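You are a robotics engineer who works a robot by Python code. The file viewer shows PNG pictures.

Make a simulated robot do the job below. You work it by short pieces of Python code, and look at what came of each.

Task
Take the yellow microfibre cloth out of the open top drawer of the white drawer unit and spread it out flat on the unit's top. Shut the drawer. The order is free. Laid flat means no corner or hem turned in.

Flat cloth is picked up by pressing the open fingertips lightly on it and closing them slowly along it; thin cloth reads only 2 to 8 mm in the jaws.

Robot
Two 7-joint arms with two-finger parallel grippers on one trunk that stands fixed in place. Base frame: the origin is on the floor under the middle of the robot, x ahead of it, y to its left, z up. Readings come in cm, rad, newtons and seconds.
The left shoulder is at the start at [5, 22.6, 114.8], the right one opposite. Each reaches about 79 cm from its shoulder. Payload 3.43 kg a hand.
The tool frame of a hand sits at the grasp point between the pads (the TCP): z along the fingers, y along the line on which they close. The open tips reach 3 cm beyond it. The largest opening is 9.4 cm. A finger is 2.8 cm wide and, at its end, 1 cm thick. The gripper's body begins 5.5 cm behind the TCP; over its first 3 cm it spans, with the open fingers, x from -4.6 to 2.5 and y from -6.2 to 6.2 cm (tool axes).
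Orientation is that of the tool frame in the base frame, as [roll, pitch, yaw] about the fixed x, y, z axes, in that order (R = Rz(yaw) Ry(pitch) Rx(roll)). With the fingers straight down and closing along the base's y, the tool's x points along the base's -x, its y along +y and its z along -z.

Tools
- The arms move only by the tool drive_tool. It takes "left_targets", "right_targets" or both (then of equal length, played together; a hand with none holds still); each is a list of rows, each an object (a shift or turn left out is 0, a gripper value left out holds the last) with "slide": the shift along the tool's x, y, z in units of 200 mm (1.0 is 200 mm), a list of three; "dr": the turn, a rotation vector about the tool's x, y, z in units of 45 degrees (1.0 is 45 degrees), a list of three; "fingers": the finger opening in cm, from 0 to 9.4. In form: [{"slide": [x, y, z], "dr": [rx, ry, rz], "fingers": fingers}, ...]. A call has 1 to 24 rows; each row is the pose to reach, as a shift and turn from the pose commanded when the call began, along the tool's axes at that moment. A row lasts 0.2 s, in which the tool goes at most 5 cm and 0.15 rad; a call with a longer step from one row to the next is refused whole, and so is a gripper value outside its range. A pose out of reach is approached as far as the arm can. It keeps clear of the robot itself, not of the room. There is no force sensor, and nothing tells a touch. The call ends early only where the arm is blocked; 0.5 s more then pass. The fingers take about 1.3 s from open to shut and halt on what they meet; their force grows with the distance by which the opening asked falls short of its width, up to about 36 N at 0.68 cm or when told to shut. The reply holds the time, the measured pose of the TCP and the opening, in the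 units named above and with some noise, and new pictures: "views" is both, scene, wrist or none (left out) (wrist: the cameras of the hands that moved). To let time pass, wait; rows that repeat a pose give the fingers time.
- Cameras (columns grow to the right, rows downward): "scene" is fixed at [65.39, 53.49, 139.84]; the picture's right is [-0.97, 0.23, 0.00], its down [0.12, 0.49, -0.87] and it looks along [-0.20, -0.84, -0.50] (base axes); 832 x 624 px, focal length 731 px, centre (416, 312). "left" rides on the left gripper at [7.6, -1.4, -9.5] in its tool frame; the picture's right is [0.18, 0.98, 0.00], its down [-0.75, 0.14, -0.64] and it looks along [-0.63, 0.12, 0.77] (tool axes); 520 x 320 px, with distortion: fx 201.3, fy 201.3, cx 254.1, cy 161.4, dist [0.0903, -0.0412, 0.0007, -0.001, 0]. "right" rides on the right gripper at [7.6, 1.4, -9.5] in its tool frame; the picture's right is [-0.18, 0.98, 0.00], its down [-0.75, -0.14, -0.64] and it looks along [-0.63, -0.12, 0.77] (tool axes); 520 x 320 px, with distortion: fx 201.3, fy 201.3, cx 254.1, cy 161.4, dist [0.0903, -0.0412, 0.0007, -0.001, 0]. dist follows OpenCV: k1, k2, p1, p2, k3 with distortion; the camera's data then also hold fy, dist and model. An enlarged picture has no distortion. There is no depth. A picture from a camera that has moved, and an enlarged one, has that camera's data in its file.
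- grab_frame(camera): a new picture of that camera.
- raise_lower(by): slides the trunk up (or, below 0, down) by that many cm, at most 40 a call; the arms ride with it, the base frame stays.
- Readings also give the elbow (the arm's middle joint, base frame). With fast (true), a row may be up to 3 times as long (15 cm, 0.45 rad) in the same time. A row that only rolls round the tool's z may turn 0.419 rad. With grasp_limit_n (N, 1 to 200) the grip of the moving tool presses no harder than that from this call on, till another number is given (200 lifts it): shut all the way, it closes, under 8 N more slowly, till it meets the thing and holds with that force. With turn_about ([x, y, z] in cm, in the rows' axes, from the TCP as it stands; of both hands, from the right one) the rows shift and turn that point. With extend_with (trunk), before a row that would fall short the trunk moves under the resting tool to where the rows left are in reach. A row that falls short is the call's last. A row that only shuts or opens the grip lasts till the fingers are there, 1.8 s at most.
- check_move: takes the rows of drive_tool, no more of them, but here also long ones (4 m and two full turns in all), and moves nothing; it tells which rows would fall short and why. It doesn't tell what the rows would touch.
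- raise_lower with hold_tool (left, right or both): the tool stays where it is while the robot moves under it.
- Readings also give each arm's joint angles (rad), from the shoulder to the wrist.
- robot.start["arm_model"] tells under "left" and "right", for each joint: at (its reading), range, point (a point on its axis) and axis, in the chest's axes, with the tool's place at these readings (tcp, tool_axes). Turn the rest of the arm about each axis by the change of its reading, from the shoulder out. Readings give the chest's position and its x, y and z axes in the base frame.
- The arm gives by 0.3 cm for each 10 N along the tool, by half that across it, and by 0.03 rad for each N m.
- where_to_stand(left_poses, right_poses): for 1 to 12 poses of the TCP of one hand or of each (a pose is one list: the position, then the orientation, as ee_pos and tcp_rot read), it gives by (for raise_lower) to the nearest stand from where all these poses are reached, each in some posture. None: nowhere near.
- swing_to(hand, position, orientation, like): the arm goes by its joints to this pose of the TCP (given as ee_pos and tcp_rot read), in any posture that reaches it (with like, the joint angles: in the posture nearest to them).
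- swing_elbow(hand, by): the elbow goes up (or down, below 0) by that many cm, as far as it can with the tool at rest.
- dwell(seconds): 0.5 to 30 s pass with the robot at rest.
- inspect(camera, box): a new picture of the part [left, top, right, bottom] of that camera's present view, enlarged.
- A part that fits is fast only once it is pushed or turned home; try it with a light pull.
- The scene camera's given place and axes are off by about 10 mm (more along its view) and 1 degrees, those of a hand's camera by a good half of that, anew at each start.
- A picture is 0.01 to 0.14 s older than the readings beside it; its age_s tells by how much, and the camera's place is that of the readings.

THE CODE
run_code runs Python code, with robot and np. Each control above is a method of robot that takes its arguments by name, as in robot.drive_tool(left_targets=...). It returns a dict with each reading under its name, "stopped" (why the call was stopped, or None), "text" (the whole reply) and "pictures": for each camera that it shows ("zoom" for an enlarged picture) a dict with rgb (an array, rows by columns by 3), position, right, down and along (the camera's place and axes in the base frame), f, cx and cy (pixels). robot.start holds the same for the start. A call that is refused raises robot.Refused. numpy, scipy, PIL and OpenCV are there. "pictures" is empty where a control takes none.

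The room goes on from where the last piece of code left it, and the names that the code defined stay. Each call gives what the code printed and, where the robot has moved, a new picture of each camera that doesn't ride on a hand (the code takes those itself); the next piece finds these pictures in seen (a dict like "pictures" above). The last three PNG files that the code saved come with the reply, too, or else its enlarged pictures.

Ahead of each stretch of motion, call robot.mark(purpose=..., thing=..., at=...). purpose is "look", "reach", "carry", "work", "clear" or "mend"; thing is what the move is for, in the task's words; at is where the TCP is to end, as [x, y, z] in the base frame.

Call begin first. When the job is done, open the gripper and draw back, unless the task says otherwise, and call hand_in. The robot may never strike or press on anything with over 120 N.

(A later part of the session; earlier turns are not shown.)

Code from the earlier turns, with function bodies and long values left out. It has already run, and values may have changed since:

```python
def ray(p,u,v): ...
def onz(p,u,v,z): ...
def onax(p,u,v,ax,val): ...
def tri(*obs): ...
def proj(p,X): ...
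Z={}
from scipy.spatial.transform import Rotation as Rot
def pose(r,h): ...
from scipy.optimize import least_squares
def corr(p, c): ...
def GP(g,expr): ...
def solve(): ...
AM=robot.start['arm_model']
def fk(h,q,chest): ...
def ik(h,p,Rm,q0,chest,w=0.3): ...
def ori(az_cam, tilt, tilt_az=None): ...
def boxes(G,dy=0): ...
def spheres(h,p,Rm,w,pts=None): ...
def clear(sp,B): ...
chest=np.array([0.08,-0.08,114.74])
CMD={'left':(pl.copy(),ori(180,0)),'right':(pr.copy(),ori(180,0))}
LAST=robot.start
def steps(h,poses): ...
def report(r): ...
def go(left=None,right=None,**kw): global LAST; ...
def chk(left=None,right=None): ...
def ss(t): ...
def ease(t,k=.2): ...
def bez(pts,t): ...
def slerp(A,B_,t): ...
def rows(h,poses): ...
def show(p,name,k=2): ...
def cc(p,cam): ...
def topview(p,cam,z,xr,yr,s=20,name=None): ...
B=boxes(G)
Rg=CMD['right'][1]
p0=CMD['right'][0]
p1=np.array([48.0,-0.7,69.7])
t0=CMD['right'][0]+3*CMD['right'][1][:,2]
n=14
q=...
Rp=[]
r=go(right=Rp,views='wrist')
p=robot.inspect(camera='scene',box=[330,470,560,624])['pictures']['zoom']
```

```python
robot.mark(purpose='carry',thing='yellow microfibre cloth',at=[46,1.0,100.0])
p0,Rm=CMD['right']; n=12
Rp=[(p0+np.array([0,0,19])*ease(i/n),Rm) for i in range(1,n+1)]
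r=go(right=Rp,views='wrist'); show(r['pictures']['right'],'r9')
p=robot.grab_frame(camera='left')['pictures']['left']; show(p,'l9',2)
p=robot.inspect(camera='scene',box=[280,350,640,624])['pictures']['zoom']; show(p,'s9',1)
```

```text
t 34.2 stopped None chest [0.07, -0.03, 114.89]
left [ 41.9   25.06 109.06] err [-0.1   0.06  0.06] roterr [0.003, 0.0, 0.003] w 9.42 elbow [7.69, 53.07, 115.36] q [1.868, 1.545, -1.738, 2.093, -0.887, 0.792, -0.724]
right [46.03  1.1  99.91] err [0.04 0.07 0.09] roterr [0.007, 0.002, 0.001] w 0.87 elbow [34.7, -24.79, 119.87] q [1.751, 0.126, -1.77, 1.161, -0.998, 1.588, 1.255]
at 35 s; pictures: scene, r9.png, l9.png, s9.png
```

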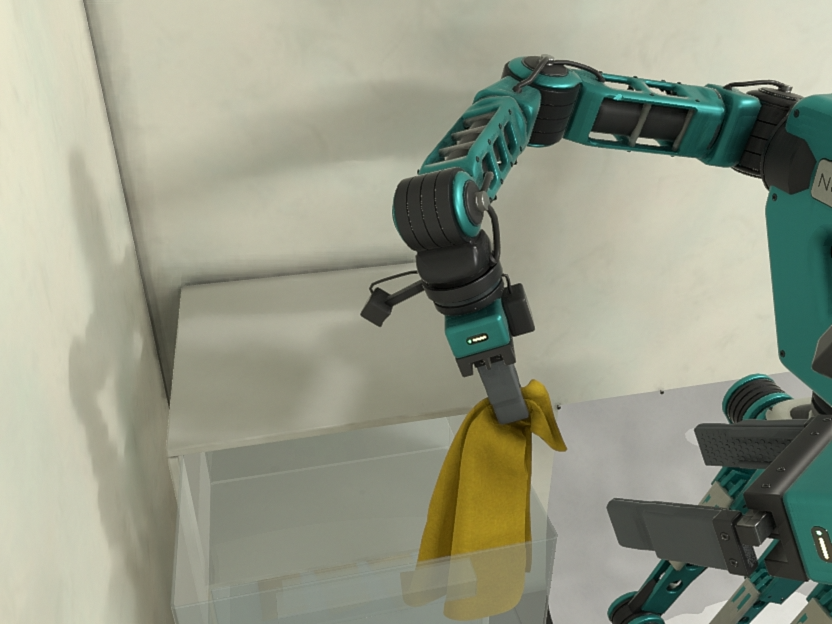

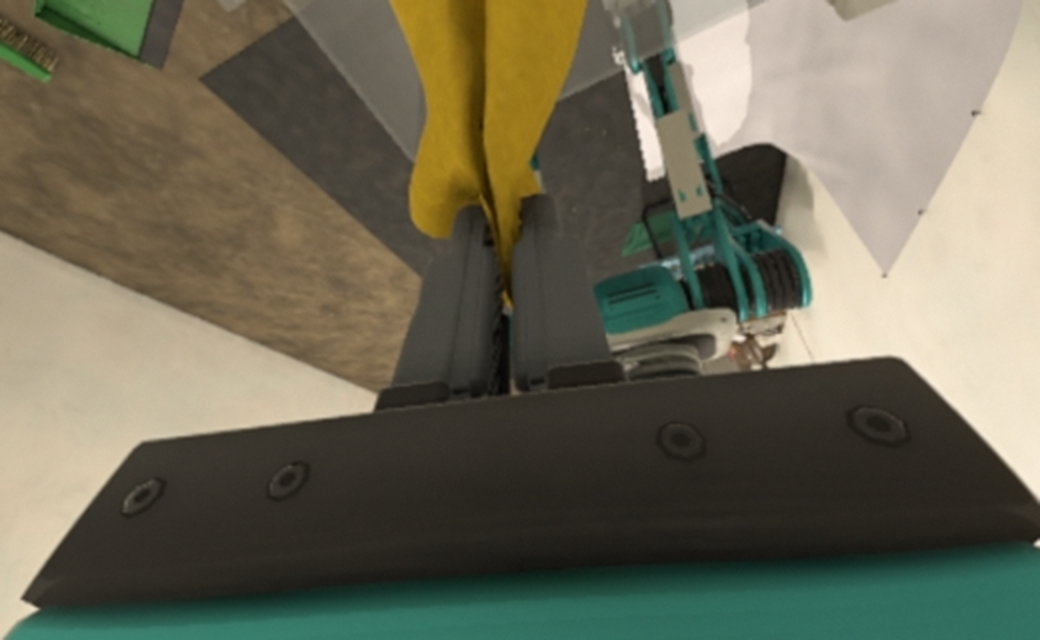

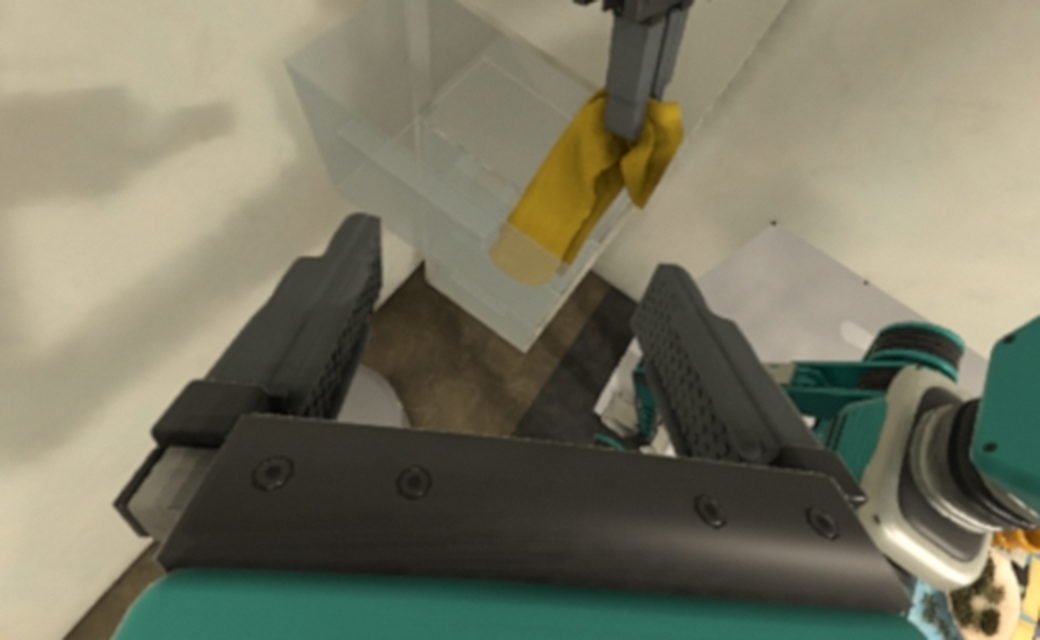

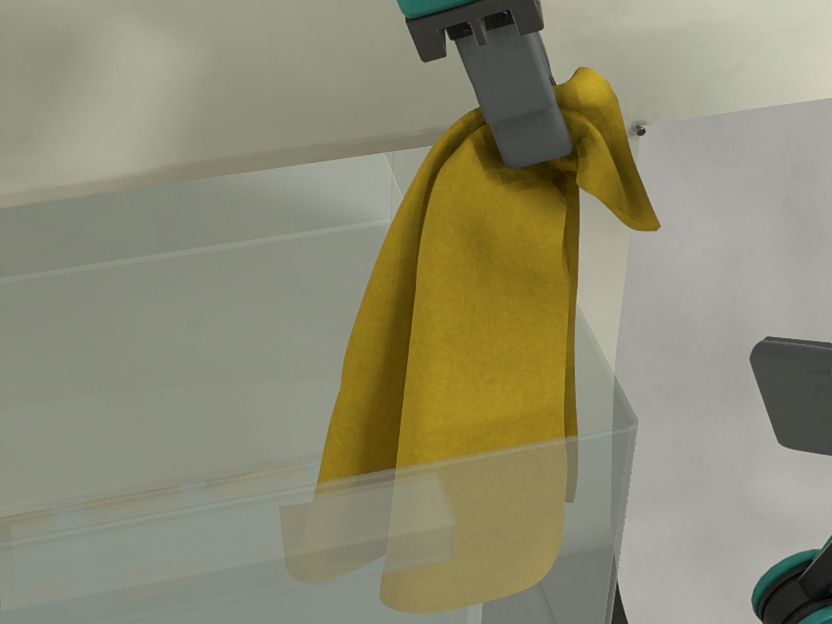

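```python
p=robot.inspect(camera='left',box=[275,30,365,115])['pictures']['zoom']; Z['q']=p; show(p,'q',3)
p=robot.inspect(camera='scene',box=[460,360,600,465])['pictures']['zoom']; Z['r']=p; show(p,'r',1)
p=robot.inspect(camera='scene',box=[390,510,550,624])['pictures']['zoom']; Z['s']=p; show(p,'s',1)
```

```text
at 37 s; pictures: q.png, r.png, s.png
```

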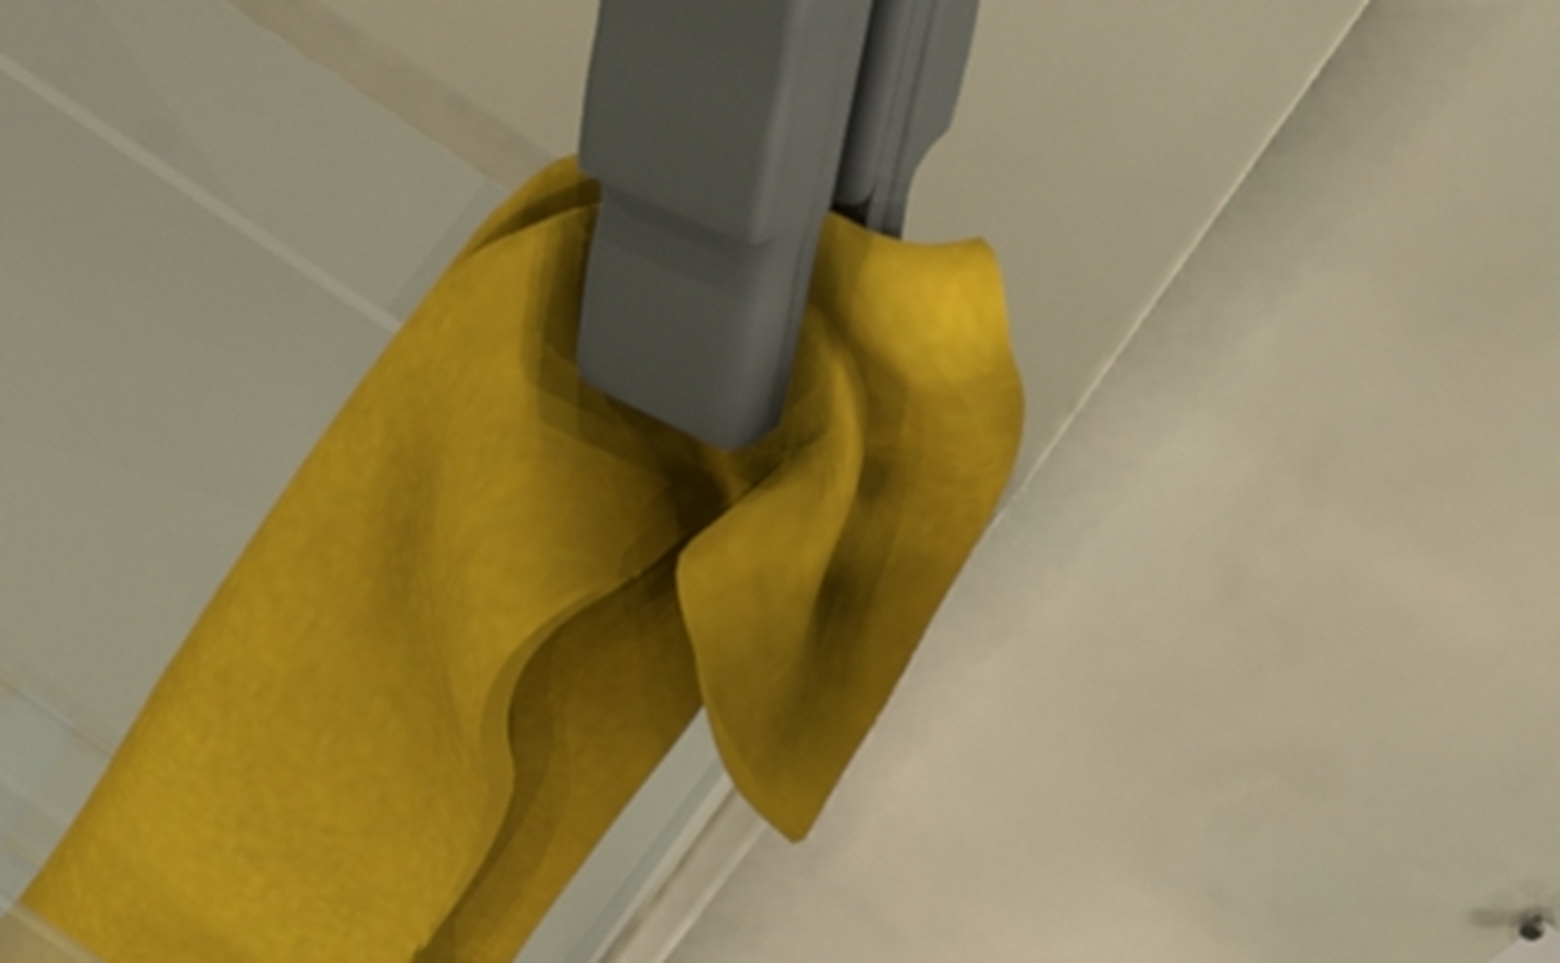

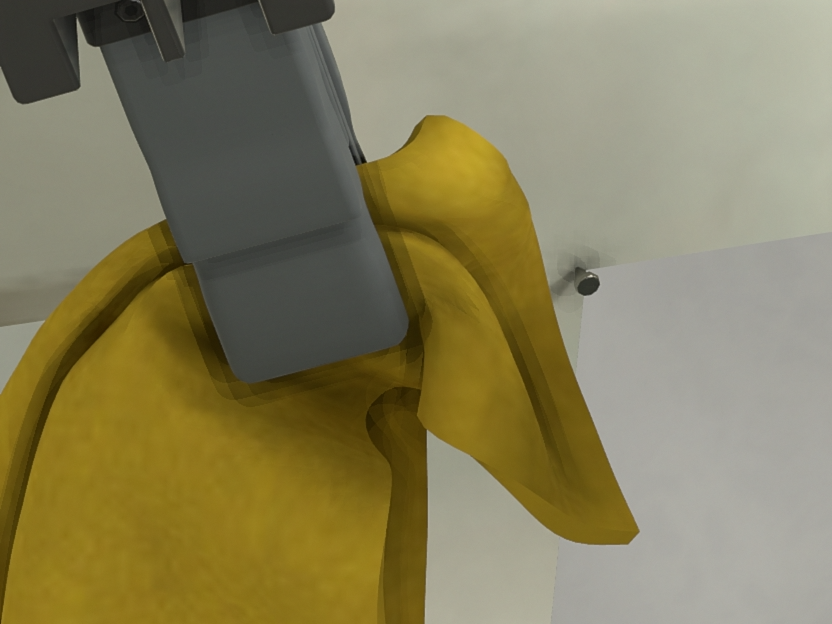

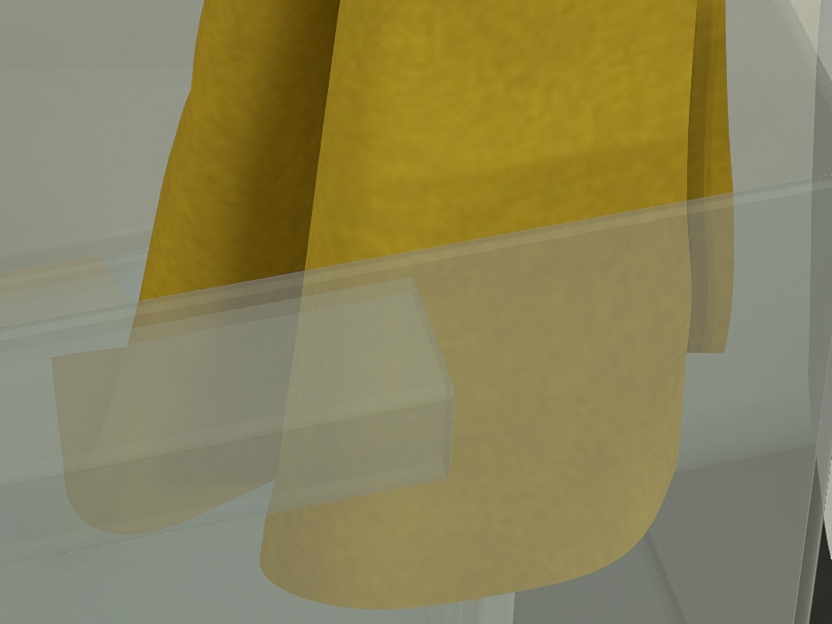

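```python
Q=cc(Z['q'],'left'); Rr_=cc(Z['r'],'scene')
pr2,Rr2=pose(LAST,'right')
print('finger corner',tri((Q,735/3,450/3),(Rr_,408,345)),pr2+Rr2@np.array([-1.4,-1.44,3]))
print('tip',tri((Q,800/3,841/3),(Rr_,637,535)))
print('hem +y knee',tri((Q,678/3,568/3),(Rr_,419,415)))
print('top -y',tri((Q,985/3,238/3),(Rr_,432,115)))
def match(pa,uva,pb,curve):
    best=None; cv=np.array(curve,float)
    for a_,b_ in zip(cv,cv[1:]):
        for t in np.linspace(0,1,30):
            X,e=tri((pa,*uva),(pb,*(a_+(b_-a_)*t)))
            if best is None or e[0]<best[1]: best=(X,e[0],(a_+(b_-a_)*t).round(0))
    return best
hemY=[(419,415),(428,430),(470,455),(510,497),(555,535),(580,543),(630,544)]
hemN=[(637,530),(610,465),(575,380),(545,280),(528,205),(505,158),(465,123),(432,115)]
for uv in [(745,795),(715,745),(698,680),(685,620)]: print('hemY',uv,match(Q,(uv[0]/3,uv[1]/3),Rr_,hemY))
for uv in [(840,775),(880,712),(930,625),(985,535),(1020,450),(1020,380)]: print('hemN',uv,match(Q,(uv[0]/3,uv[1]/3),Rr_,hemN))
print('body hem',match(Q,(512/3,775/3),Rr_,[(367,425),(390,465),(385,540),(378,624)]),match(Q,(620/3,815/3),Rr_,[(426,430),(425,624)]))
```

```text
finger corner (array([44.12,  3.06, 97.56]), [0.07, 0.07]) [44.13  3.11 97.59]
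tip (array([40.31,  4.23, 93.81]), [0.0, 0.0])
hem +y knee (array([43.92,  3.5 , 96.16]), [0.16, 0.16])
top -y (array([ 43.01,   0.66, 100.12]), [0.04, 0.04])
hemY (745, 795) (array([41.34,  4.  , 93.71]), 0.0, array([571., 540.]))
hemY (715, 745) (array([42.1 ,  4.32, 94.51]), 0.0, array([539., 522.]))
hemY (698, 680) (array([42.8 ,  4.34, 95.32]), 0.0, array([503., 490.]))
hemY (685, 620) (array([43.39,  4.36, 96.1 ]), 0.0, array([473., 458.]))
hemN (840, 775) (array([40.4 ,  3.38, 94.38]), 0.01, array([615., 476.]))
hemN (880, 712) (array([40.47,  2.45, 94.83]), 0.0, array([591., 418.]))
hemN (930, 625) (array([40.63,  1.48, 95.68]), 0.0, array([564., 342.]))
hemN (985, 535) (array([40.76,  0.6 , 96.64]), 0.01, array([541., 264.]))
hemN (1020, 450) (array([41.07,  0.41, 97.84]), 0.0, array([526., 202.]))
hemN (1020, 380) (array([41.61,  0.72, 98.9 ]), 0.0, array([508., 164.]))
body hem (array([44.46,  4.27, 92.27]), 0.42, array([378., 624.])) (array([42.81,  2.3 , 90.42]), 0.25, array([425., 624.]))
at 37 s; pictures: none, as the robot has not moved
```

```python
def aim(az,el,roll):
    # fingers along azimuth az, elevation el; roll 0: camera on top, +90: camera on the left side
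    a_,e_=np.radians([az,el]); f=np.array([np.cos(e_)*np.cos(a_),np.cos(e_)*np.sin(a_),np.sin(e_)])
    lf=np.array([-np.sin(a_),np.cos(a_),0]); up=np.cross(f,lf); r_=np.radians(roll); x=np.cos(r_)*up+np.sin(r_)*lf
    return np.stack([x,np.cross(f,x),f],1)
print(np.abs(aim(-60,-30,0)-CMD['left'][1]).max())
RL=aim(-39,32,90); f=RL[:,2]
gL=np.array([41.3,3.4,95.1])-1.5*f; pre=gL-5.5*f
p0=CMD['left'][0]; n=20; Lp=[]
for i in range(1,n+1):
    s=ease(i/n)
    Lp.append((bez([p0,(39,19,101),pre-5*f+np.array([0,0,2]),pre],s),aim(-60+21*s,-30+62*s,90*s),9.4-5.6*s))
q=np.array(LAST['left_joint angles'])
for ps in Lp[::3]+[Lp[-1],(gL,RL,3.8)]:
    q,e=ik('left',ps[0],ps[1],q,chest); pts=fk('left',q,chest)[2]; print(ps[0],q,round(e,2),pts[3],clear(spheres('left',ps[0],ps[1],ps[2],pts),B)[:2])
print(steps('left',Lp)); chk(left=Lp+[(gL,RL,3.8)])
```

```text
2.7755575615628914e-16
[ 41.93  24.86 108.81] [ 1.86  1.55 -1.74  2.1  -0.88  0.77 -0.72] 0.0 [  7.69  52.8  115.16] [(('tip', 'near'), 23.8), (('tip', 'front'), 23.8)]
[ 40.78  22.62 105.92] [ 1.78  1.6  -1.84  2.22 -0.82  0.51 -0.68] 0.0 [  6.25  52.9  114.45] [(('tip', 'near'), 21.0), (('tip', 'front'), 21.0)]
[ 38.77  18.74 101.24] [ 1.54  1.56 -1.96  2.33  0.44  0.16 -1.85] 0.09 [  7.13  52.84 113.93] [(('tip', 'front'), 15.6), (('tip', 'near'), 15.6)]
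[36.98 14.82 96.95] [ 1.21  1.36 -1.99  2.32  1.47  0.56 -2.82] 0.02 [ 12.39  51.81 111.14] [(('tip', 'near'), 9.2), (('tip', 'front'), 9.2)]
[35.85 11.25 93.58] [ 0.98  1.1  -1.99  2.19  1.45  0.94 -2.72] 0.0 [ 17.46  48.67 105.38] [(('tip', 'near'), 5.2), (('tip', 'front'), 5.2)]
[35.85  8.42 91.63] [ 0.84  0.86 -1.95  2.    1.38  1.21 -2.48] 0.0 [ 20.3   44.38 100.07] [(('tip', 'near'), 4.2), (('tip', 'front'), 4.2)]
[36.61  7.2  91.38] [ 0.8   0.75 -1.93  1.87  1.34  1.34 -2.29] 0.0 [21.5  41.77 97.86] [(('fing', 'near'), 4.1), (('fing', 'front'), 4.1)]
[36.69  7.14 91.39] [ 0.8   0.74 -1.93  1.87  1.33  1.35 -2.28] 0.0 [21.58 41.6  97.75] [(('fing', 'near'), 4.0), (('fing', 'front'), 4.0)]
[40.31  4.2  94.31] [ 0.87  0.67 -1.86  1.86  1.44  1.26 -2.31] 0.0 [23.8  39.94 98.27] [(('body', 'near'), 2.6), (('body', 'front'), 2.6)]
(np.float64(2.14), 0.128)
every row is in reach
at 37 s; pictures: scene
```

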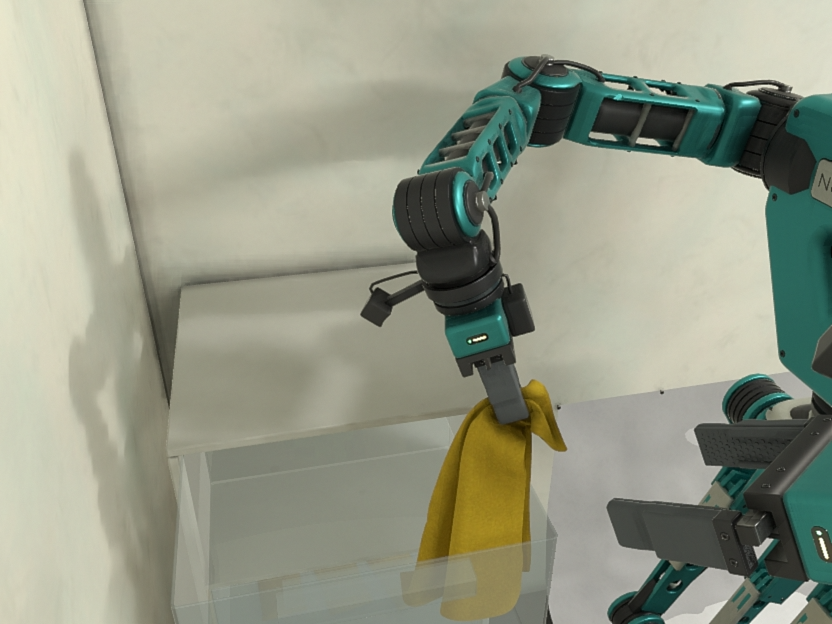

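```python
def sim(h,q,keys,n=8,every=4):
    for (pa,Ra),(pb,Rb) in zip(keys,keys[1:]):
        for i in range(1,n+1):
            p=np.array(pa)+(np.array(pb)-pa)*i/n; q,e=ik(h,p,slerp(Ra,Rb,i/n),q,chest)
            if i%every==0: print(p,q,round(e,2),fk(h,q,chest)[2][3])
    return q
keys=[(gL,RL),(np.array([59,-2,125.]),aim(-15,-35,90)),(np.array([71,-13,122.]),aim(-30,-10,90)),(np.array([42,-13,91.]),aim(-45,-25,90))]
qa=np.array([0.87,0.67,-1.86,1.86,1.44,1.26,-2.31]); qb=qa.copy(); qb[4]-=np.pi; qb[5]*=-1; qb[6]+=np.pi
sim('left',qa,keys,every=2); print(); sim('left',qb,keys,every=2)
```

```text
[ 44.98   2.65 101.98] [ 1.11  0.72 -1.75  2.16  2.14  1.05 -2.7 ] 0.0 [ 26.48  41.05 103.61]
[ 49.66   1.1  109.65] [ 1.64  0.62 -1.89  2.19  2.86  1.1  -2.77] 1.93 [ 30.8   38.7  116.01]
[ 54.33  -0.45 117.33] [ 2.53  0.23 -2.57  1.84  2.86  0.35 -1.72] 8.51 [ 23.47  28.47 138.24]
[ 59.  -2. 125.] [ 2.49  0.1  -2.21  1.37  1.78 -0.74 -0.55] 0.01 [ 24.47  24.03 138.15]
[ 62.    -4.75 124.25] [ 2.42  0.04 -2.24  1.29  1.67 -0.59 -0.48] 0.0 [ 26.18  22.02 136.67]
[ 65.   -7.5 123.5] [ 2.33 -0.04 -2.28  1.17  1.53 -0.44 -0.39] 0.0 [ 27.94  19.75 134.65]
[ 68.   -10.25 122.75] [ 2.22 -0.12 -2.31  1.    1.36 -0.31 -0.28] 0.0 [ 29.83  17.33 131.69]
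[ 71. -13. 122.] [ 2.06 -0.22 -2.32  0.74  1.25 -0.19 -0.27] 0.0 [ 31.64  14.48 127.27]
[ 63.75 -13.   114.25] [ 1.95  0.04 -2.    1.28  0.53 -0.49  0.09] 0.0 [ 33.65  21.91 125.24]
[ 56.5 -13.  106.5] [ 1.84  0.13 -1.97  1.6   0.32 -0.67  0.19] 0.0 [ 34.53  24.7  122.1 ]
[ 49.25 -13.    98.75] [ 1.71  0.15 -2.01  1.81  0.15 -0.83  0.26] 0.0 [ 35.2   25.37 118.05]
[ 42. -13.  91.] [ 1.55  0.12 -2.09  1.93 -0.01 -0.96  0.3 ] 0.0 [ 35.4   24.53 112.98]

[ 44.98   2.65 101.98] [ 1.11  0.72 -1.75  2.15 -1.   -1.05  0.44] 0.0 [ 26.48  41.05 103.61]
[ 49.66   1.1  109.65] [ 1.48  0.64 -1.65  2.2  -0.14 -1.09  0.12] 0.0 [ 30.49  39.06 112.32]
[ 54.33  -0.45 117.33] [ 1.79  0.49 -1.53  1.93  0.62 -1.12 -0.19] 0.0 [ 32.1   35.06 120.89]
[ 59.  -2. 125.] [ 1.96  0.23 -1.41  1.37  1.13 -1.29 -0.62] 0.0 [ 32.74  27.57 126.39]
[ 62.    -4.75 124.25] [ 1.9   0.18 -1.43  1.29  1.03 -1.12 -0.64] 0.0 [ 33.57  25.91 124.9 ]
[ 65.   -7.5 123.5] [ 1.85  0.11 -1.45  1.17  0.94 -0.94 -0.66] 0.0 [ 34.26  23.83 123.29]
[ 68.   -10.25 122.75] [ 1.79  0.02 -1.46  1.    0.86 -0.73 -0.7 ] 0.0 [ 34.7  21.1 121.6]
[ 71. -13. 122.] [ 1.74 -0.11 -1.47  0.74  0.84 -0.49 -0.79] 0.0 [ 34.59  17.14 119.96]
[ 63.75 -13.   114.25] [ 1.59  0.1  -1.46  1.28  0.52 -0.69 -0.51] 0.0 [ 35.49  23.52 115.43]
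[ 56.5 -13.  106.5] [ 1.44  0.2  -1.5   1.6   0.35 -0.82 -0.39] 0.0 [ 35.    26.57 110.91]
[ 49.25 -13.    98.75] [ 1.28  0.25 -1.57  1.81  0.19 -0.9  -0.32] 0.0 [ 33.78  28.04 106.24]
[ 42. -13.  91.] [ 1.11  0.26 -1.68  1.93  0.01 -0.96 -0.27] 0.0 [ 31.77  28.49 101.4 ]
at 37 s; pictures: none, as the robot has not moved
```

```python
pre=gL-7*f
qpre,e=ik('left',pre,RL,qb,chest); print(pre,qpre,e)
q0=np.array(LAST['left_joint angles'])
for t in np.linspace(0,1,11):
    p,Rm,pts=fk('left',q0+(qpre-q0)*t,chest); print(p,Rm[:,2],pts[3],clear(spheres('left',p,Rm,9.4,pts),B)[:1])
```

```text
[35.7   7.94 90.6 ] [ 0.78  0.76 -1.95  1.86 -1.84 -1.38  0.87] 0.0009389375390913535
[ 41.98  24.99 109.  ] [ 0.43 -0.75 -0.5 ] [  7.81  52.79 115.23] [(('tip', 'near'), 24.0)]
[ 45.46  23.9  106.23] [ 0.52 -0.72 -0.47] [ 10.19  52.48 115.33] [(('tip', 'near'), 20.9)]
[ 48.11  22.55 103.4 ] [ 0.59 -0.69 -0.41] [ 12.56  51.99 114.92] [(('tip', 'front'), 18.0)]
[ 49.84  20.88 100.63] [ 0.65 -0.68 -0.34] [ 14.82  51.31 114.01] [(('tip', 'front'), 15.3)]
[50.61 18.89 98.05] [ 0.69 -0.67 -0.25] [ 16.89  50.45 112.61] [(('tip', 'front'), 12.8)]
[50.35 16.65 95.74] [ 0.72 -0.68 -0.15] [ 18.67  49.43 110.78] [(('tip', 'front'), 10.9)]
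[49.08 14.31 93.81] [ 0.73 -0.69 -0.03] [ 20.09  48.23 108.57] [(('tip', 'front'), 7.4)]
[46.84 12.06 92.33] [ 0.72 -0.69  0.11] [ 21.08  46.88 106.07] [(('tip', 'front'), 3.8)]
[43.75 10.12 91.32] [ 0.7  -0.67  0.25] [ 21.58  45.38 103.35] [(('tip', 'front'), 0.5)]
[39.97  8.69 90.77] [ 0.68 -0.62  0.39] [ 21.57  43.74 100.51] [(('fing', 'near'), 0.3)]
[35.7   7.94 90.6 ] [ 0.66 -0.53  0.53] [21.03 41.97 97.65] [(('tip', 'near'), 1.6)]
at 37 s; pictures: none, as the robot has not moved
```

```python
for pm,Rm_ in [((34,13,96),aim(-45,8,60)),((35,14,97),aim(-50,10,60)),((34,12,94),aim(-48,18,70))]:
    qm,e=ik('left',np.array(pm,float),Rm_,np.array([1.3,1.2,-1.85,2.1,-1.4,-.7,.3]),chest); print(pm,qm,e)
    for t in np.linspace(0,1,6)[1:]:
        p,Rm,pts=fk('left',q0+(qm-q0)*t,chest); print('  ',p,Rm[:,2],pts[3],clear(spheres('left',p,Rm,9.4,pts),B)[:1])
```

```text
(34, 13, 96) [ 1.07  1.25 -2.05  2.35 -1.62 -0.85  0.34] 0.0022245414839372644
   [ 44.06  22.58 103.81] [ 0.53 -0.72 -0.45] [  9.6   52.58 114.9 ] [(('tip', 'near'), 18.3)]
   [44.01 19.85 99.55] [ 0.6  -0.72 -0.36] [ 11.28  52.27 114.02] [(('tip', 'near'), 13.9)]
   [42.03 16.97 96.69] [ 0.65 -0.73 -0.22] [ 12.73  51.87 112.62] [(('tip', 'near'), 11.6)]
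   [38.49 14.46 95.51] [ 0.68 -0.74 -0.05] [ 13.82  51.37 110.77] [(('tip', 'front'), 8.0)]
   [34. 13. 96.] [ 0.7  -0.7   0.14] [ 14.44  50.77 108.55] [(('tip', 'near'), 7.3)]
(35, 14, 97) [ 1.16  1.29 -2.07  2.29 -1.8  -0.8   0.59] 0.004939275508419693
   [ 44.55  23.5  104.05] [ 0.55 -0.7  -0.46] [  9.34  52.62 114.94] [(('tip', 'near'), 18.9)]
   [ 45.03  21.42 100.1 ] [ 0.63 -0.68 -0.37] [ 10.8   52.37 114.22] [(('tip', 'front'), 15.1)]
   [43.44 18.79 97.49] [ 0.67 -0.71 -0.23] [ 12.09  52.06 113.11] [(('tip', 'near'), 12.8)]
   [39.96 16.05 96.43] [ 0.67 -0.74 -0.04] [ 13.12  51.67 111.63] [(('tip', 'front'), 9.7)]
   [35. 14. 97.] [ 0.63 -0.75  0.17] [ 13.83  51.22 109.85] [(('tip', 'near'), 7.8)]
(34, 12, 94) [ 1.01  1.1  -2.09  2.16 -1.83 -1.07  0.65] 0.004509186846326192
   [ 45.7   23.04 103.4 ] [ 0.57 -0.7  -0.44] [ 10.53  52.43 114.95] [(('tip', 'front'), 18.2)]
   [46.63 20.35 98.63] [ 0.65 -0.68 -0.33] [ 13.1   51.83 113.76] [(('tip', 'front'), 13.5)]
   [44.74 17.04 95.28] [ 0.68 -0.71 -0.16] [ 15.28  51.   111.72] [(('tip', 'front'), 10.6)]
   [40.29 13.87 93.71] [ 0.67 -0.74  0.06] [ 16.84  49.96 108.97] [(('tip', 'front'), 5.9)]
   [34. 12. 94.] [ 0.64 -0.71  0.31] [ 17.6   48.7  105.69] [(('tip', 'near'), 5.4)]
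at 37 s; pictures: none, as the robot has not moved
```

```python
def swing(h,p,Rm,like):
    global LAST
    r=robot.swing_to(hand=h,position=[float(v) for v in p],orientation=[float(v) for v in Rot.from_matrix(Rm).as_euler('xyz')],like=[float(v) for v in like])
    LAST=r; CMD[h]=(np.array(p,float),Rm); report(r); return r
robot.mark(purpose='reach',thing='corner of the yellow microfibre cloth',at=[float(v) for v in gL])
pm=np.array([34,13,96.]); Rm_=aim(-45,8,60)
r=swing('left',pm,Rm_,[1.07,1.25,-2.05,2.35,-1.62,-0.85,0.34])
assert r['left_joint angles'][5]<0 and not r['stopped']
pre=gL-5*f; n=9
Lp=[(bez([pm,pre-3*f+np.array([0,0,1.5]),pre],ease(i/n)),slerp(Rm_,RL,ease(i/n)),max(3.8,9.4-1.1*i)) for i in range(1,n+1)]
print(steps('left',Lp))
r=go(left=Lp,views='wrist'); show(r['pictures']['left'],'l10')
p=robot.inspect(camera='scene',box=[460,340,700,520])['pictures']['zoom']; show(p,'s10',1)
```

```text
t 39.6 stopped None chest [0.07, -0.03, 114.93]
left [34.01 13.04 95.98] err [ 0.01  0.04 -0.02] roterr [0.003, 0.003, -0.002] w 9.42 elbow [13.86, 50.69, 108.03] q [1.002, 1.26, -1.974, 2.349, -1.632, -0.817, 0.339]
right [46.03  1.09 99.89] err [0.04 0.06 0.07] roterr [0.007, 0.002, 0.001] w 0.87 elbow [34.7, -24.79, 119.87] q [1.751, 0.126, -1.77, 1.161, -1.0, 1.587, 1.255]
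(np.float64(1.48), 0.09)
t 41.8 stopped None chest [-0.03, 0.04, 114.73]
left [37.03  6.92 91.62] err [ 0.01  0.05 -0.04] roterr [0.005, 0.001, -0.0] w 3.82 elbow [21.64, 41.39, 97.75] q [0.798, 0.737, -1.906, 1.864, -1.806, -1.328, 0.86]
right [46.02  1.09 99.86] err [0.03 0.06 0.04] roterr [0.007, 0.002, 0.001] w 0.87 elbow [35.11, -24.57, 119.85] q [1.752, 0.126, -1.77, 1.161, -0.998, 1.588, 1.255]
at 42 s; pictures: scene, l10.png, s10.png
```

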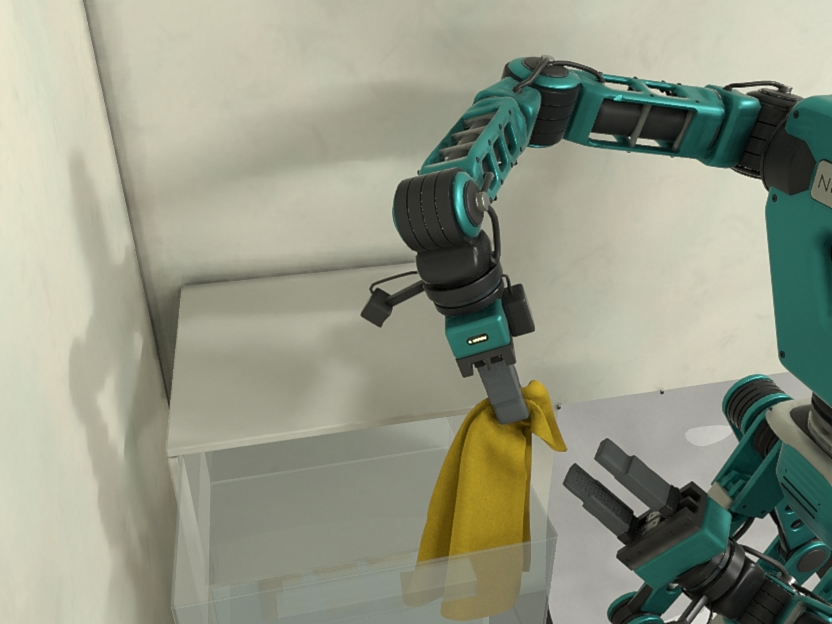

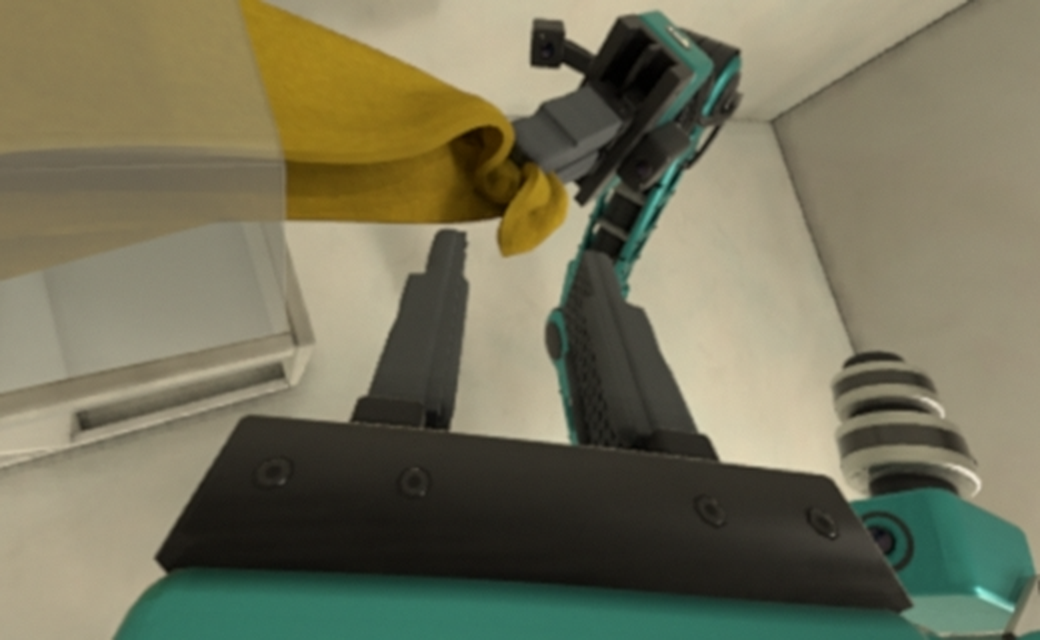

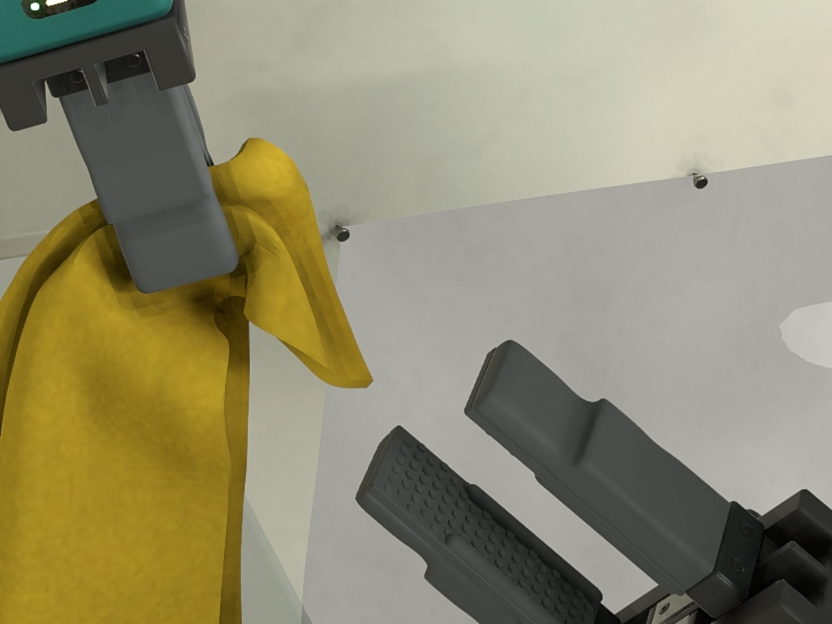

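```python
tipX,e=tri((cc(r['pictures']['left'],'left'),504/2,256/2),(cc(p,'scene'),372,382)); print(tipX,e,RL.T@(tipX-gL))
assert np.linalg.norm(tipX-[40.31,4.23,93.81])<0.7
gL2=gL+0.2*f
Lp=[(pre+(gL2-pre)*ss(i/6),RL,3.8) for i in range(1,7)]+[(gL2,RL,0)]
r=go(left=Lp,views='wrist'); show(r['pictures']['left'],'l11')
p=robot.inspect(camera='scene',box=[460,340,700,520])['pictures']['zoom']; show(p,'s11',1)
```

```text
[40.03  3.86 93.47] [0.08, 0.08] [-0.44 -0.71 -0.45]
t 44.2 stopped None chest [0.03, -0.09, 114.78]
left [40.34  4.17 94.57] err [-0.1   0.08  0.16] roterr [-0.007, -0.004, -0.001] w 0.33 elbow [23.5, 39.94, 98.11] q [0.869, 0.668, -1.848, 1.859, -1.7, -1.251, 0.838]
right [46.07  1.11 99.82] err [0.08 0.08 0.  ] roterr [0.002, -0.003, 0.002] w 0.87 elbow [34.94, -24.36, 120.13] q [1.751, 0.126, -1.773, 1.162, -1.004, 1.585, 1.257]
at 45 s; pictures: scene, l11.png, s11.png
```

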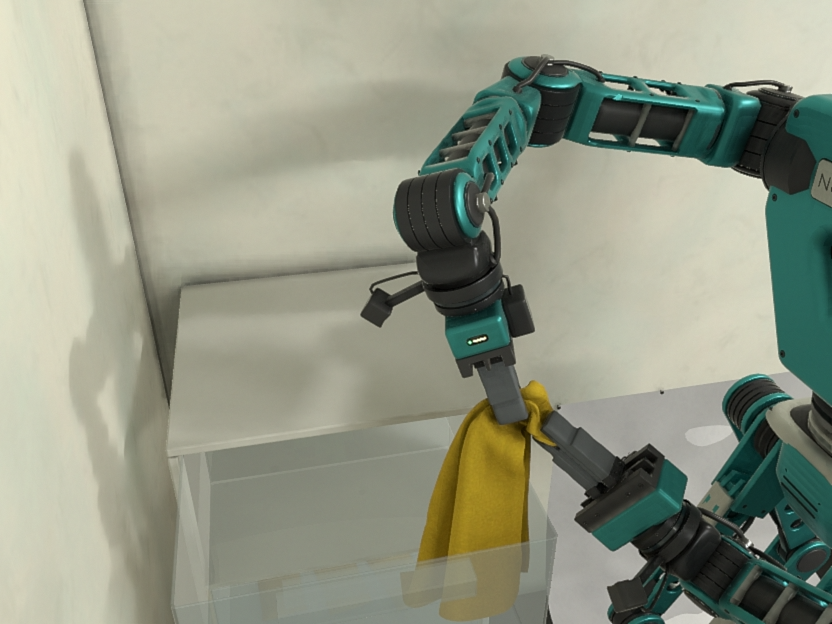

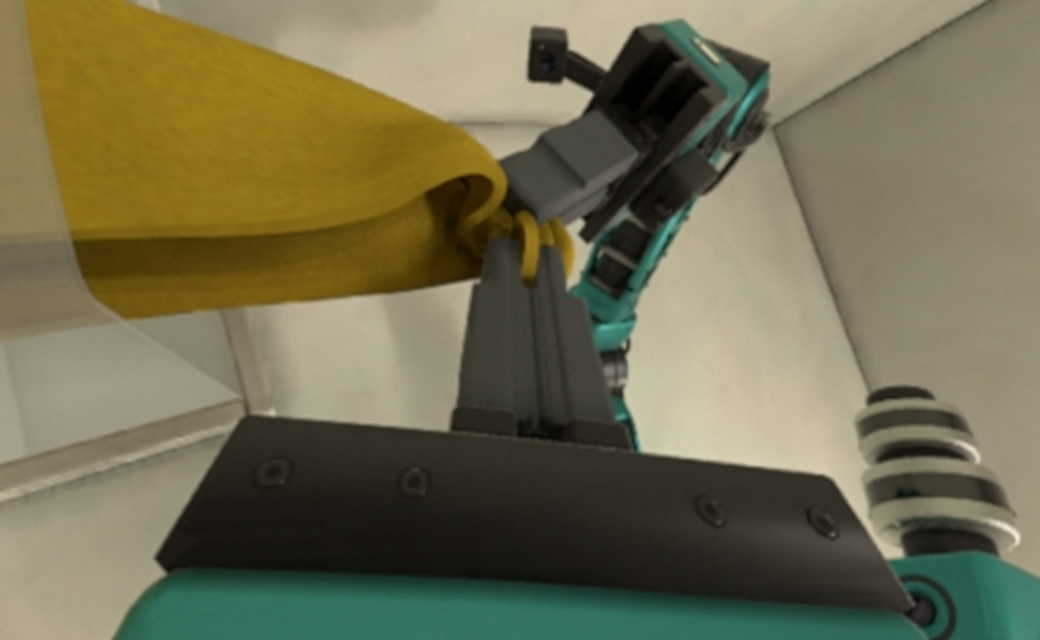

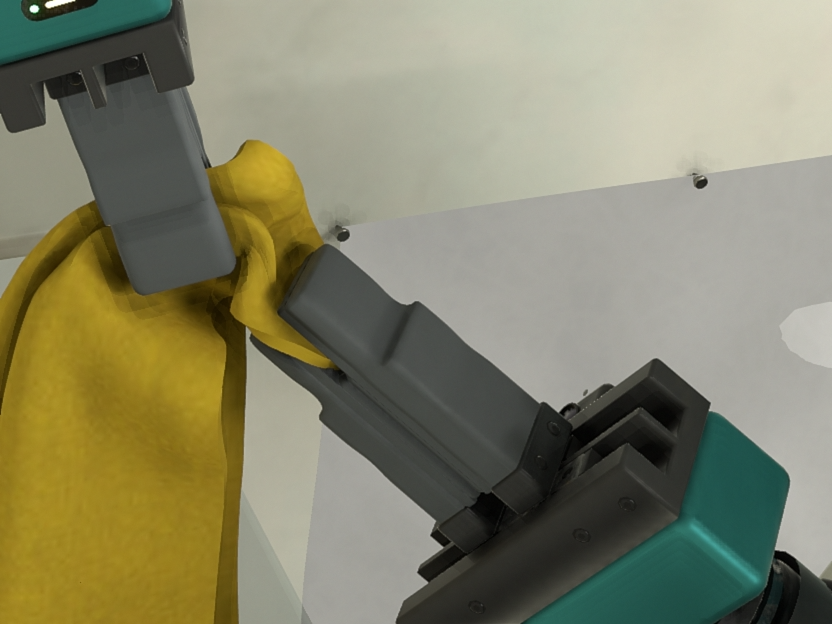

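```python
qr=np.array(LAST['right_joint angles']); ql=np.array(LAST['left_joint angles'])
R1=(np.array([45,-16,102.]),aim(30,-22,0))
print('cartesian'); sim('right',qr,[CMD['right'],R1],n=12,every=2)
def ik_el(h,p,Rm,q0,el,w=0.5):
    rg=np.array(AM[h]['range'])
    def f_(q):
        a_,b_,pts=fk(h,q,chest); return np.concatenate([a_-p,30*Rot.from_matrix(b_.T@Rm).as_rotvec(),0.02*(pts[3]-el)])
    s=least_squares(f_,q0,bounds=(rg[:,0],rg[:,1])); return s.x,np.linalg.norm(s.fun[:6])
for el in [(15,-38,90),(15,-33,87)]:
    q1,e=ik_el('right',*R1,np.array([.4,.5,-.2,2.1,-.3,1.1,0.]),np.array(el)); print(q1,e)
    for t in np.linspace(0,1,9)[1:]:
        p,Rm,pts=fk('right',qr+(q1-qr)*t,chest); print('  ',p,Rm[:,2],pts[3],clear(spheres('right',p,Rm,3.5,pts),B)[:1])
print(); sim('right',q1,[R1,(np.array([53,-6,97.]),aim(15,-15,0)),(np.array([71,-44,122.]),aim(-15,-10,90)),(np.array([42,-44,91.]),aim(-10,-25,90))],every=2)
```

```text
cartesian
[ 45.83  -1.8  100.18] [ 1.83  0.3  -1.79  1.49 -1.19  1.4   1.28] 0.0 [ 33.84 -29.65 121.89]
[ 45.66  -4.64 100.55] [ 1.89  0.46 -1.82  1.77 -1.42  1.24  1.31] 0.0 [ 31.91 -34.39 123.05]
[ 45.5   -7.48 100.91] [ 1.92  0.63 -1.86  2.02 -1.72  1.11  1.36] 0.0 [ 29.43 -38.93 123.03]
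[ 45.33 -10.32 101.27] [ 1.9   0.81 -1.9   2.22 -2.08  1.01  1.39] 0.0 [ 26.34 -43.38 121.41]
[ 45.17 -13.16 101.64] [ 1.82  1.02 -1.93  2.36 -2.48  0.88  1.37] 0.0 [ 22.2  -47.54 118.42]
[ 45. -16. 102.] [ 1.43  1.25 -1.66  2.4  -2.86  0.67  1.26] 0.02 [ 16.45 -50.83 112.97]
[ 0.2   0.55 -0.16  2.4  -2.5   1.17  0.16] 0.0016773221844937592
   [43.17  3.34 96.59] [-0.33  0.19 -0.92] [ 35.33 -26.1  114.34] [(('tip', 'near'), 6.6)]
   [41.2   5.19 95.34] [-0.3   0.34 -0.89] [ 34.53 -27.76 108.97] [(('tip', 'near'), 5.0)]
   [40.58  5.95 95.48] [-0.21  0.5  -0.84] [ 32.7  -29.47 103.9 ] [(('tip', 'near'), 5.2)]
   [41.3   5.11 96.43] [-0.07  0.65 -0.76] [ 29.9  -31.23  99.35] [(('tip', 'near'), 6.0)]
   [42.9   2.31 97.65] [ 0.13  0.74 -0.66] [ 26.27 -33.03  95.5 ] [(('tip', 'near'), 7.3)]
   [44.61 -2.5  98.87] [ 0.37  0.74 -0.56] [ 21.97 -34.83  92.53] [(('tip', 'near'), 9.6)]
   [ 45.53  -8.89 100.19] [ 0.61  0.64 -0.47] [ 17.21 -36.62  90.57] [(('elbow', 'wallY'), 9.9)]
   [ 45. -16. 102.] [ 0.8   0.46 -0.37] [ 12.24 -38.37  89.68] [(('elbow', 'wallY'), 8.1)]
[ 0.18  0.35 -0.06  2.4  -2.51  1.29 -0.02] 0.001717752061742794
   [42.39  4.23 96.86] [-0.34  0.18 -0.92] [ 35.4  -25.34 114.27] [(('tip', 'near'), 6.8)]
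   [39.74  6.86 96.13] [-0.32  0.32 -0.89] [ 34.72 -26.24 108.79] [(('tip', 'near'), 6.0)]
   [38.7   8.28 96.96] [-0.25  0.5  -0.83] [ 33.02 -27.23 103.54] [(('tip', 'near'), 7.0)]
   [39.35  7.9  98.57] [-0.12  0.67 -0.73] [ 30.34 -28.29  98.71] [(('tip', 'near'), 8.4)]
   [ 41.3    5.25 100.18] [ 0.08  0.78 -0.62] [ 26.77 -29.42  94.47] [(('tip', 'near'), 9.8)]
   [ 43.65   0.11 101.25] [ 0.33  0.79 -0.51] [ 22.43 -30.59  91.01] [(('tip', 'near'), 11.7)]
   [ 45.24  -7.23 101.7 ] [ 0.59  0.69 -0.43] [ 17.47 -31.79  88.48] [(('tip', 'top'), 12.1)]
   [ 45. -16. 102.] [ 0.8   0.46 -0.37] [ 12.1  -33.    86.98] [(('tip', 'top'), 12.1)]

[ 47.   -13.5  100.75] [ 0.18  0.25 -0.17  2.34 -2.72  1.22  0.01] 0.0 [ 12.42 -29.85  86.08]
[ 49.  -11.   99.5] [ 0.18  0.13 -0.22  2.25 -2.86  1.14 -0.03] 0.76 [ 12.4  -26.03  85.38]
[51.   -8.5  98.25] [ 0.08 -0.4   0.02  2.14 -2.86  1.06 -0.62] 2.91 [  9.42 -10.81  87.02]
[53. -6. 97.] [ 0.08 -0.4  -0.02  2.02 -2.86  0.85 -0.62] 4.41 [  9.18 -10.74  87.02]
[ 57.5  -15.5  103.25] [ 1.55  0.84 -1.69  2.01 -2.86  1.03  1.1 ] 1.33 [ 26.81 -43.95 114.09]
[ 62.  -25.  109.5] [ 1.76  0.95 -1.78  1.86 -2.71  0.92  0.63] 0.0 [ 24.07 -46.23 117.89]
[ 66.5  -34.5  115.75] [ 1.93  0.96 -1.88  1.59 -2.57  0.79  0.12] 0.0 [ 22.98 -46.5  120.87]
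[ 71. -44. 122.] [ 2.04  0.88 -2.01  1.19 -2.44  0.56 -0.37] 0.0 [ 24.06 -44.82 123.38]
[ 63.75 -44.   114.25] [ 2.01  1.15 -2.02  1.61 -2.65  0.68 -0.23] 0.0 [ 18.15 -49.66 119.86]
[ 56.5 -44.  106.5] [ 1.93  1.38 -2.06  1.9  -2.82  0.71 -0.13] 0.0 [ 12.28 -52.17 116.46]
[ 49.25 -44.    98.75] [ 2.34  1.65 -2.57  2.09 -2.86  0.67 -0.24] 1.66 [  5.25 -53.01 112.58]
[ 42. -44.  91.] [ 2.25  2.04 -2.57  2.19 -2.86  0.56 -0.57] 2.43 [ -3.79 -50.25 105.47]
at 45 s; pictures: none, as the robot has not moved
```

```python
R3=(np.array([71,-44,121.]),aim(-12,-15,90)); R4=(np.array([41,-44,91.]),aim(0,-25,90))
print('retreat'); RW=(np.array([45,-9,103.]),aim(45,-30,0))
qw=sim('right',qr,[CMD['right'],RW,(np.array([52,1,98.]),aim(45,-15,0))],every=2)
print('to far'); q3=sim('right',qw,[(np.array([52,1,98.]),aim(45,-15,0)),(np.array([62,-18,116.]),aim(15,-15,50)),R3],every=2)
for el in [(30,-40,110),(32,-35,105)]:
    q3b,e=ik_el('right',*R3,q3,np.array(el)); print('elbow set',q3b,e,fk('right',q3b,chest)[2][3])
    sim('right',q3b,[R3,R4],n=16,every=4)
q3c=q3b.copy(); q3c[4]+=np.pi; q3c[5]*=-1; q3c[6]+=np.pi; print('other branch',q3c); sim('right',q3c,[R3,R4],n=16,every=4)
```

```text
retreat
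[ 45.74  -1.47 100.61] [ 1.83  0.33 -1.77  1.57 -1.26  1.34  1.21] 0.0 [ 33.51 -30.76 122.01]
[ 45.5   -3.98 101.41] [ 1.87  0.55 -1.78  1.91 -1.58  1.11  1.16] 0.0 [ 30.94 -36.79 122.35]
[ 45.25  -6.49 102.2 ] [ 1.84  0.78 -1.81  2.16 -1.98  0.89  1.09] 0.0 [ 27.33 -42.65 120.36]
[ 45.  -9. 103.] [ 1.71  1.03 -1.82  2.29 -2.39  0.58  0.95] 0.0 [ 22.35 -47.64 116.74]
[ 46.75  -6.5  101.75] [ 1.57  0.94 -1.75  2.22 -2.6   0.57  1.07] 0.0 [ 24.68 -45.93 114.42]
[ 48.5  -4.  100.5] [ 1.44  0.84 -1.67  2.13 -2.77  0.57  1.16] 0.0 [ 26.55 -44.02 111.71]
[50.25 -1.5  99.25] [ 1.23  0.75 -1.5   2.04 -2.86  0.57  1.09] 0.01 [ 27.36 -41.84 106.89]
[52.  1. 98.] [ 0.95  0.61 -1.23  1.92 -2.86  0.56  0.84] 0.01 [ 26.58 -38.55 100.2 ]
to far
[ 54.5   -3.75 102.5 ] [ 1.14  0.72 -1.27  1.96 -2.74  0.67  0.71] 0.0 [ 27.25 -41.15 105.1 ]
[ 57.   -8.5 107. ] [ 1.3   0.8  -1.31  1.96 -2.63  0.75  0.54] 0.0 [ 27.04 -43.01 109.29]
[ 59.5  -13.25 111.5 ] [ 1.45  0.85 -1.34  1.91 -2.55  0.8   0.35] 0.0 [ 26.42 -44.24 112.57]
[ 62. -18. 116.] [ 1.57  0.89 -1.37  1.83 -2.51  0.82  0.14] 0.0 [ 25.79 -44.95 115.09]
[ 64.25 -24.5  117.25] [ 1.65  0.94 -1.42  1.71 -2.41  0.8  -0.1 ] 0.0 [ 24.48 -46.03 116.52]
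[ 66.5 -31.  118.5] [ 1.71  0.96 -1.46  1.57 -2.35  0.78 -0.34] 0.0 [ 23.85 -46.45 117.54]
[ 68.75 -37.5  119.75] [ 1.75  0.95 -1.51  1.39 -2.31  0.74 -0.57] 0.0 [ 23.95 -46.26 118.37]
[ 71. -44. 121.] [ 1.79  0.91 -1.55  1.15 -2.29  0.67 -0.8 ] 0.0 [ 24.84 -45.38 119.12]
elbow set [ 1.25  0.65 -0.43  1.15 -2.67  0.97 -1.3 ] 0.000820721753787417 [ 29.06 -40.43 108.79]
[ 63.5 -44.  113.5] [ 0.85  0.88 -0.3   1.59 -2.57  1.   -1.18] 0.0 [ 21.34 -45.59 103.09]
[ 56. -44. 106.] [ 0.34  1.06 -0.06  1.88 -2.51  0.87 -1.05] 0.0 [ 11.89 -49.1  101.31]
[ 48.5 -44.   98.5] [-0.26  1.    0.33  2.06 -2.49  0.73 -1.12] 0.0 [  2.85 -48.52  98.86]
[ 41. -44.  91.] [-0.68  0.85  0.51  2.13 -2.43  0.5  -1.3 ] 0.0 [ -5.61 -46.16  98.63]
elbow set [ 1.19  0.45 -0.07  1.15 -2.86  1.04 -1.54] 0.0008317024862149506 [ 31.26 -35.84 106.55]
[ 63.5 -44.  113.5] [ 0.8   0.55  0.07  1.59 -2.73  1.16 -1.52] 0.0 [ 25.09 -38.56  98.21]
[ 56. -44. 106.] [ 0.41  0.57  0.27  1.88 -2.61  1.16 -1.55] 0.0 [ 16.9  -39.53  92.34]
[ 48.5 -44.   98.5] [ 0.02  0.51  0.47  2.06 -2.46  1.07 -1.67] 0.0 [  7.44 -38.24  88.7 ]
[ 41. -44.  91.] [-0.33  0.4   0.62  2.13 -2.26  0.91 -1.89] 0.0 [ -2.22 -35.45  88.1 ]
other branch [ 1.19  0.45 -0.07  1.15  0.28 -1.04  1.61]
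[ 63.5 -44.  113.5] [ 0.8   0.55  0.07  1.59  0.41 -1.16  1.62] 0.0 [ 25.08 -38.56  98.21]
[ 56. -44. 106.] [ 0.41  0.57  0.27  1.88  0.54 -1.16  1.59] 0.0 [ 16.89 -39.54  92.34]
[ 48.5 -44.   98.5] [ 0.02  0.51  0.47  2.06  0.68 -1.07  1.48] 0.0 [  7.42 -38.25  88.7 ]
[ 41. -44.  91.] [-0.33  0.4   0.62  2.13  0.88 -0.91  1.25] 0.0 [ -2.23 -35.45  88.1 ]
at 45 s; pictures: none, as the robot has not moved
```

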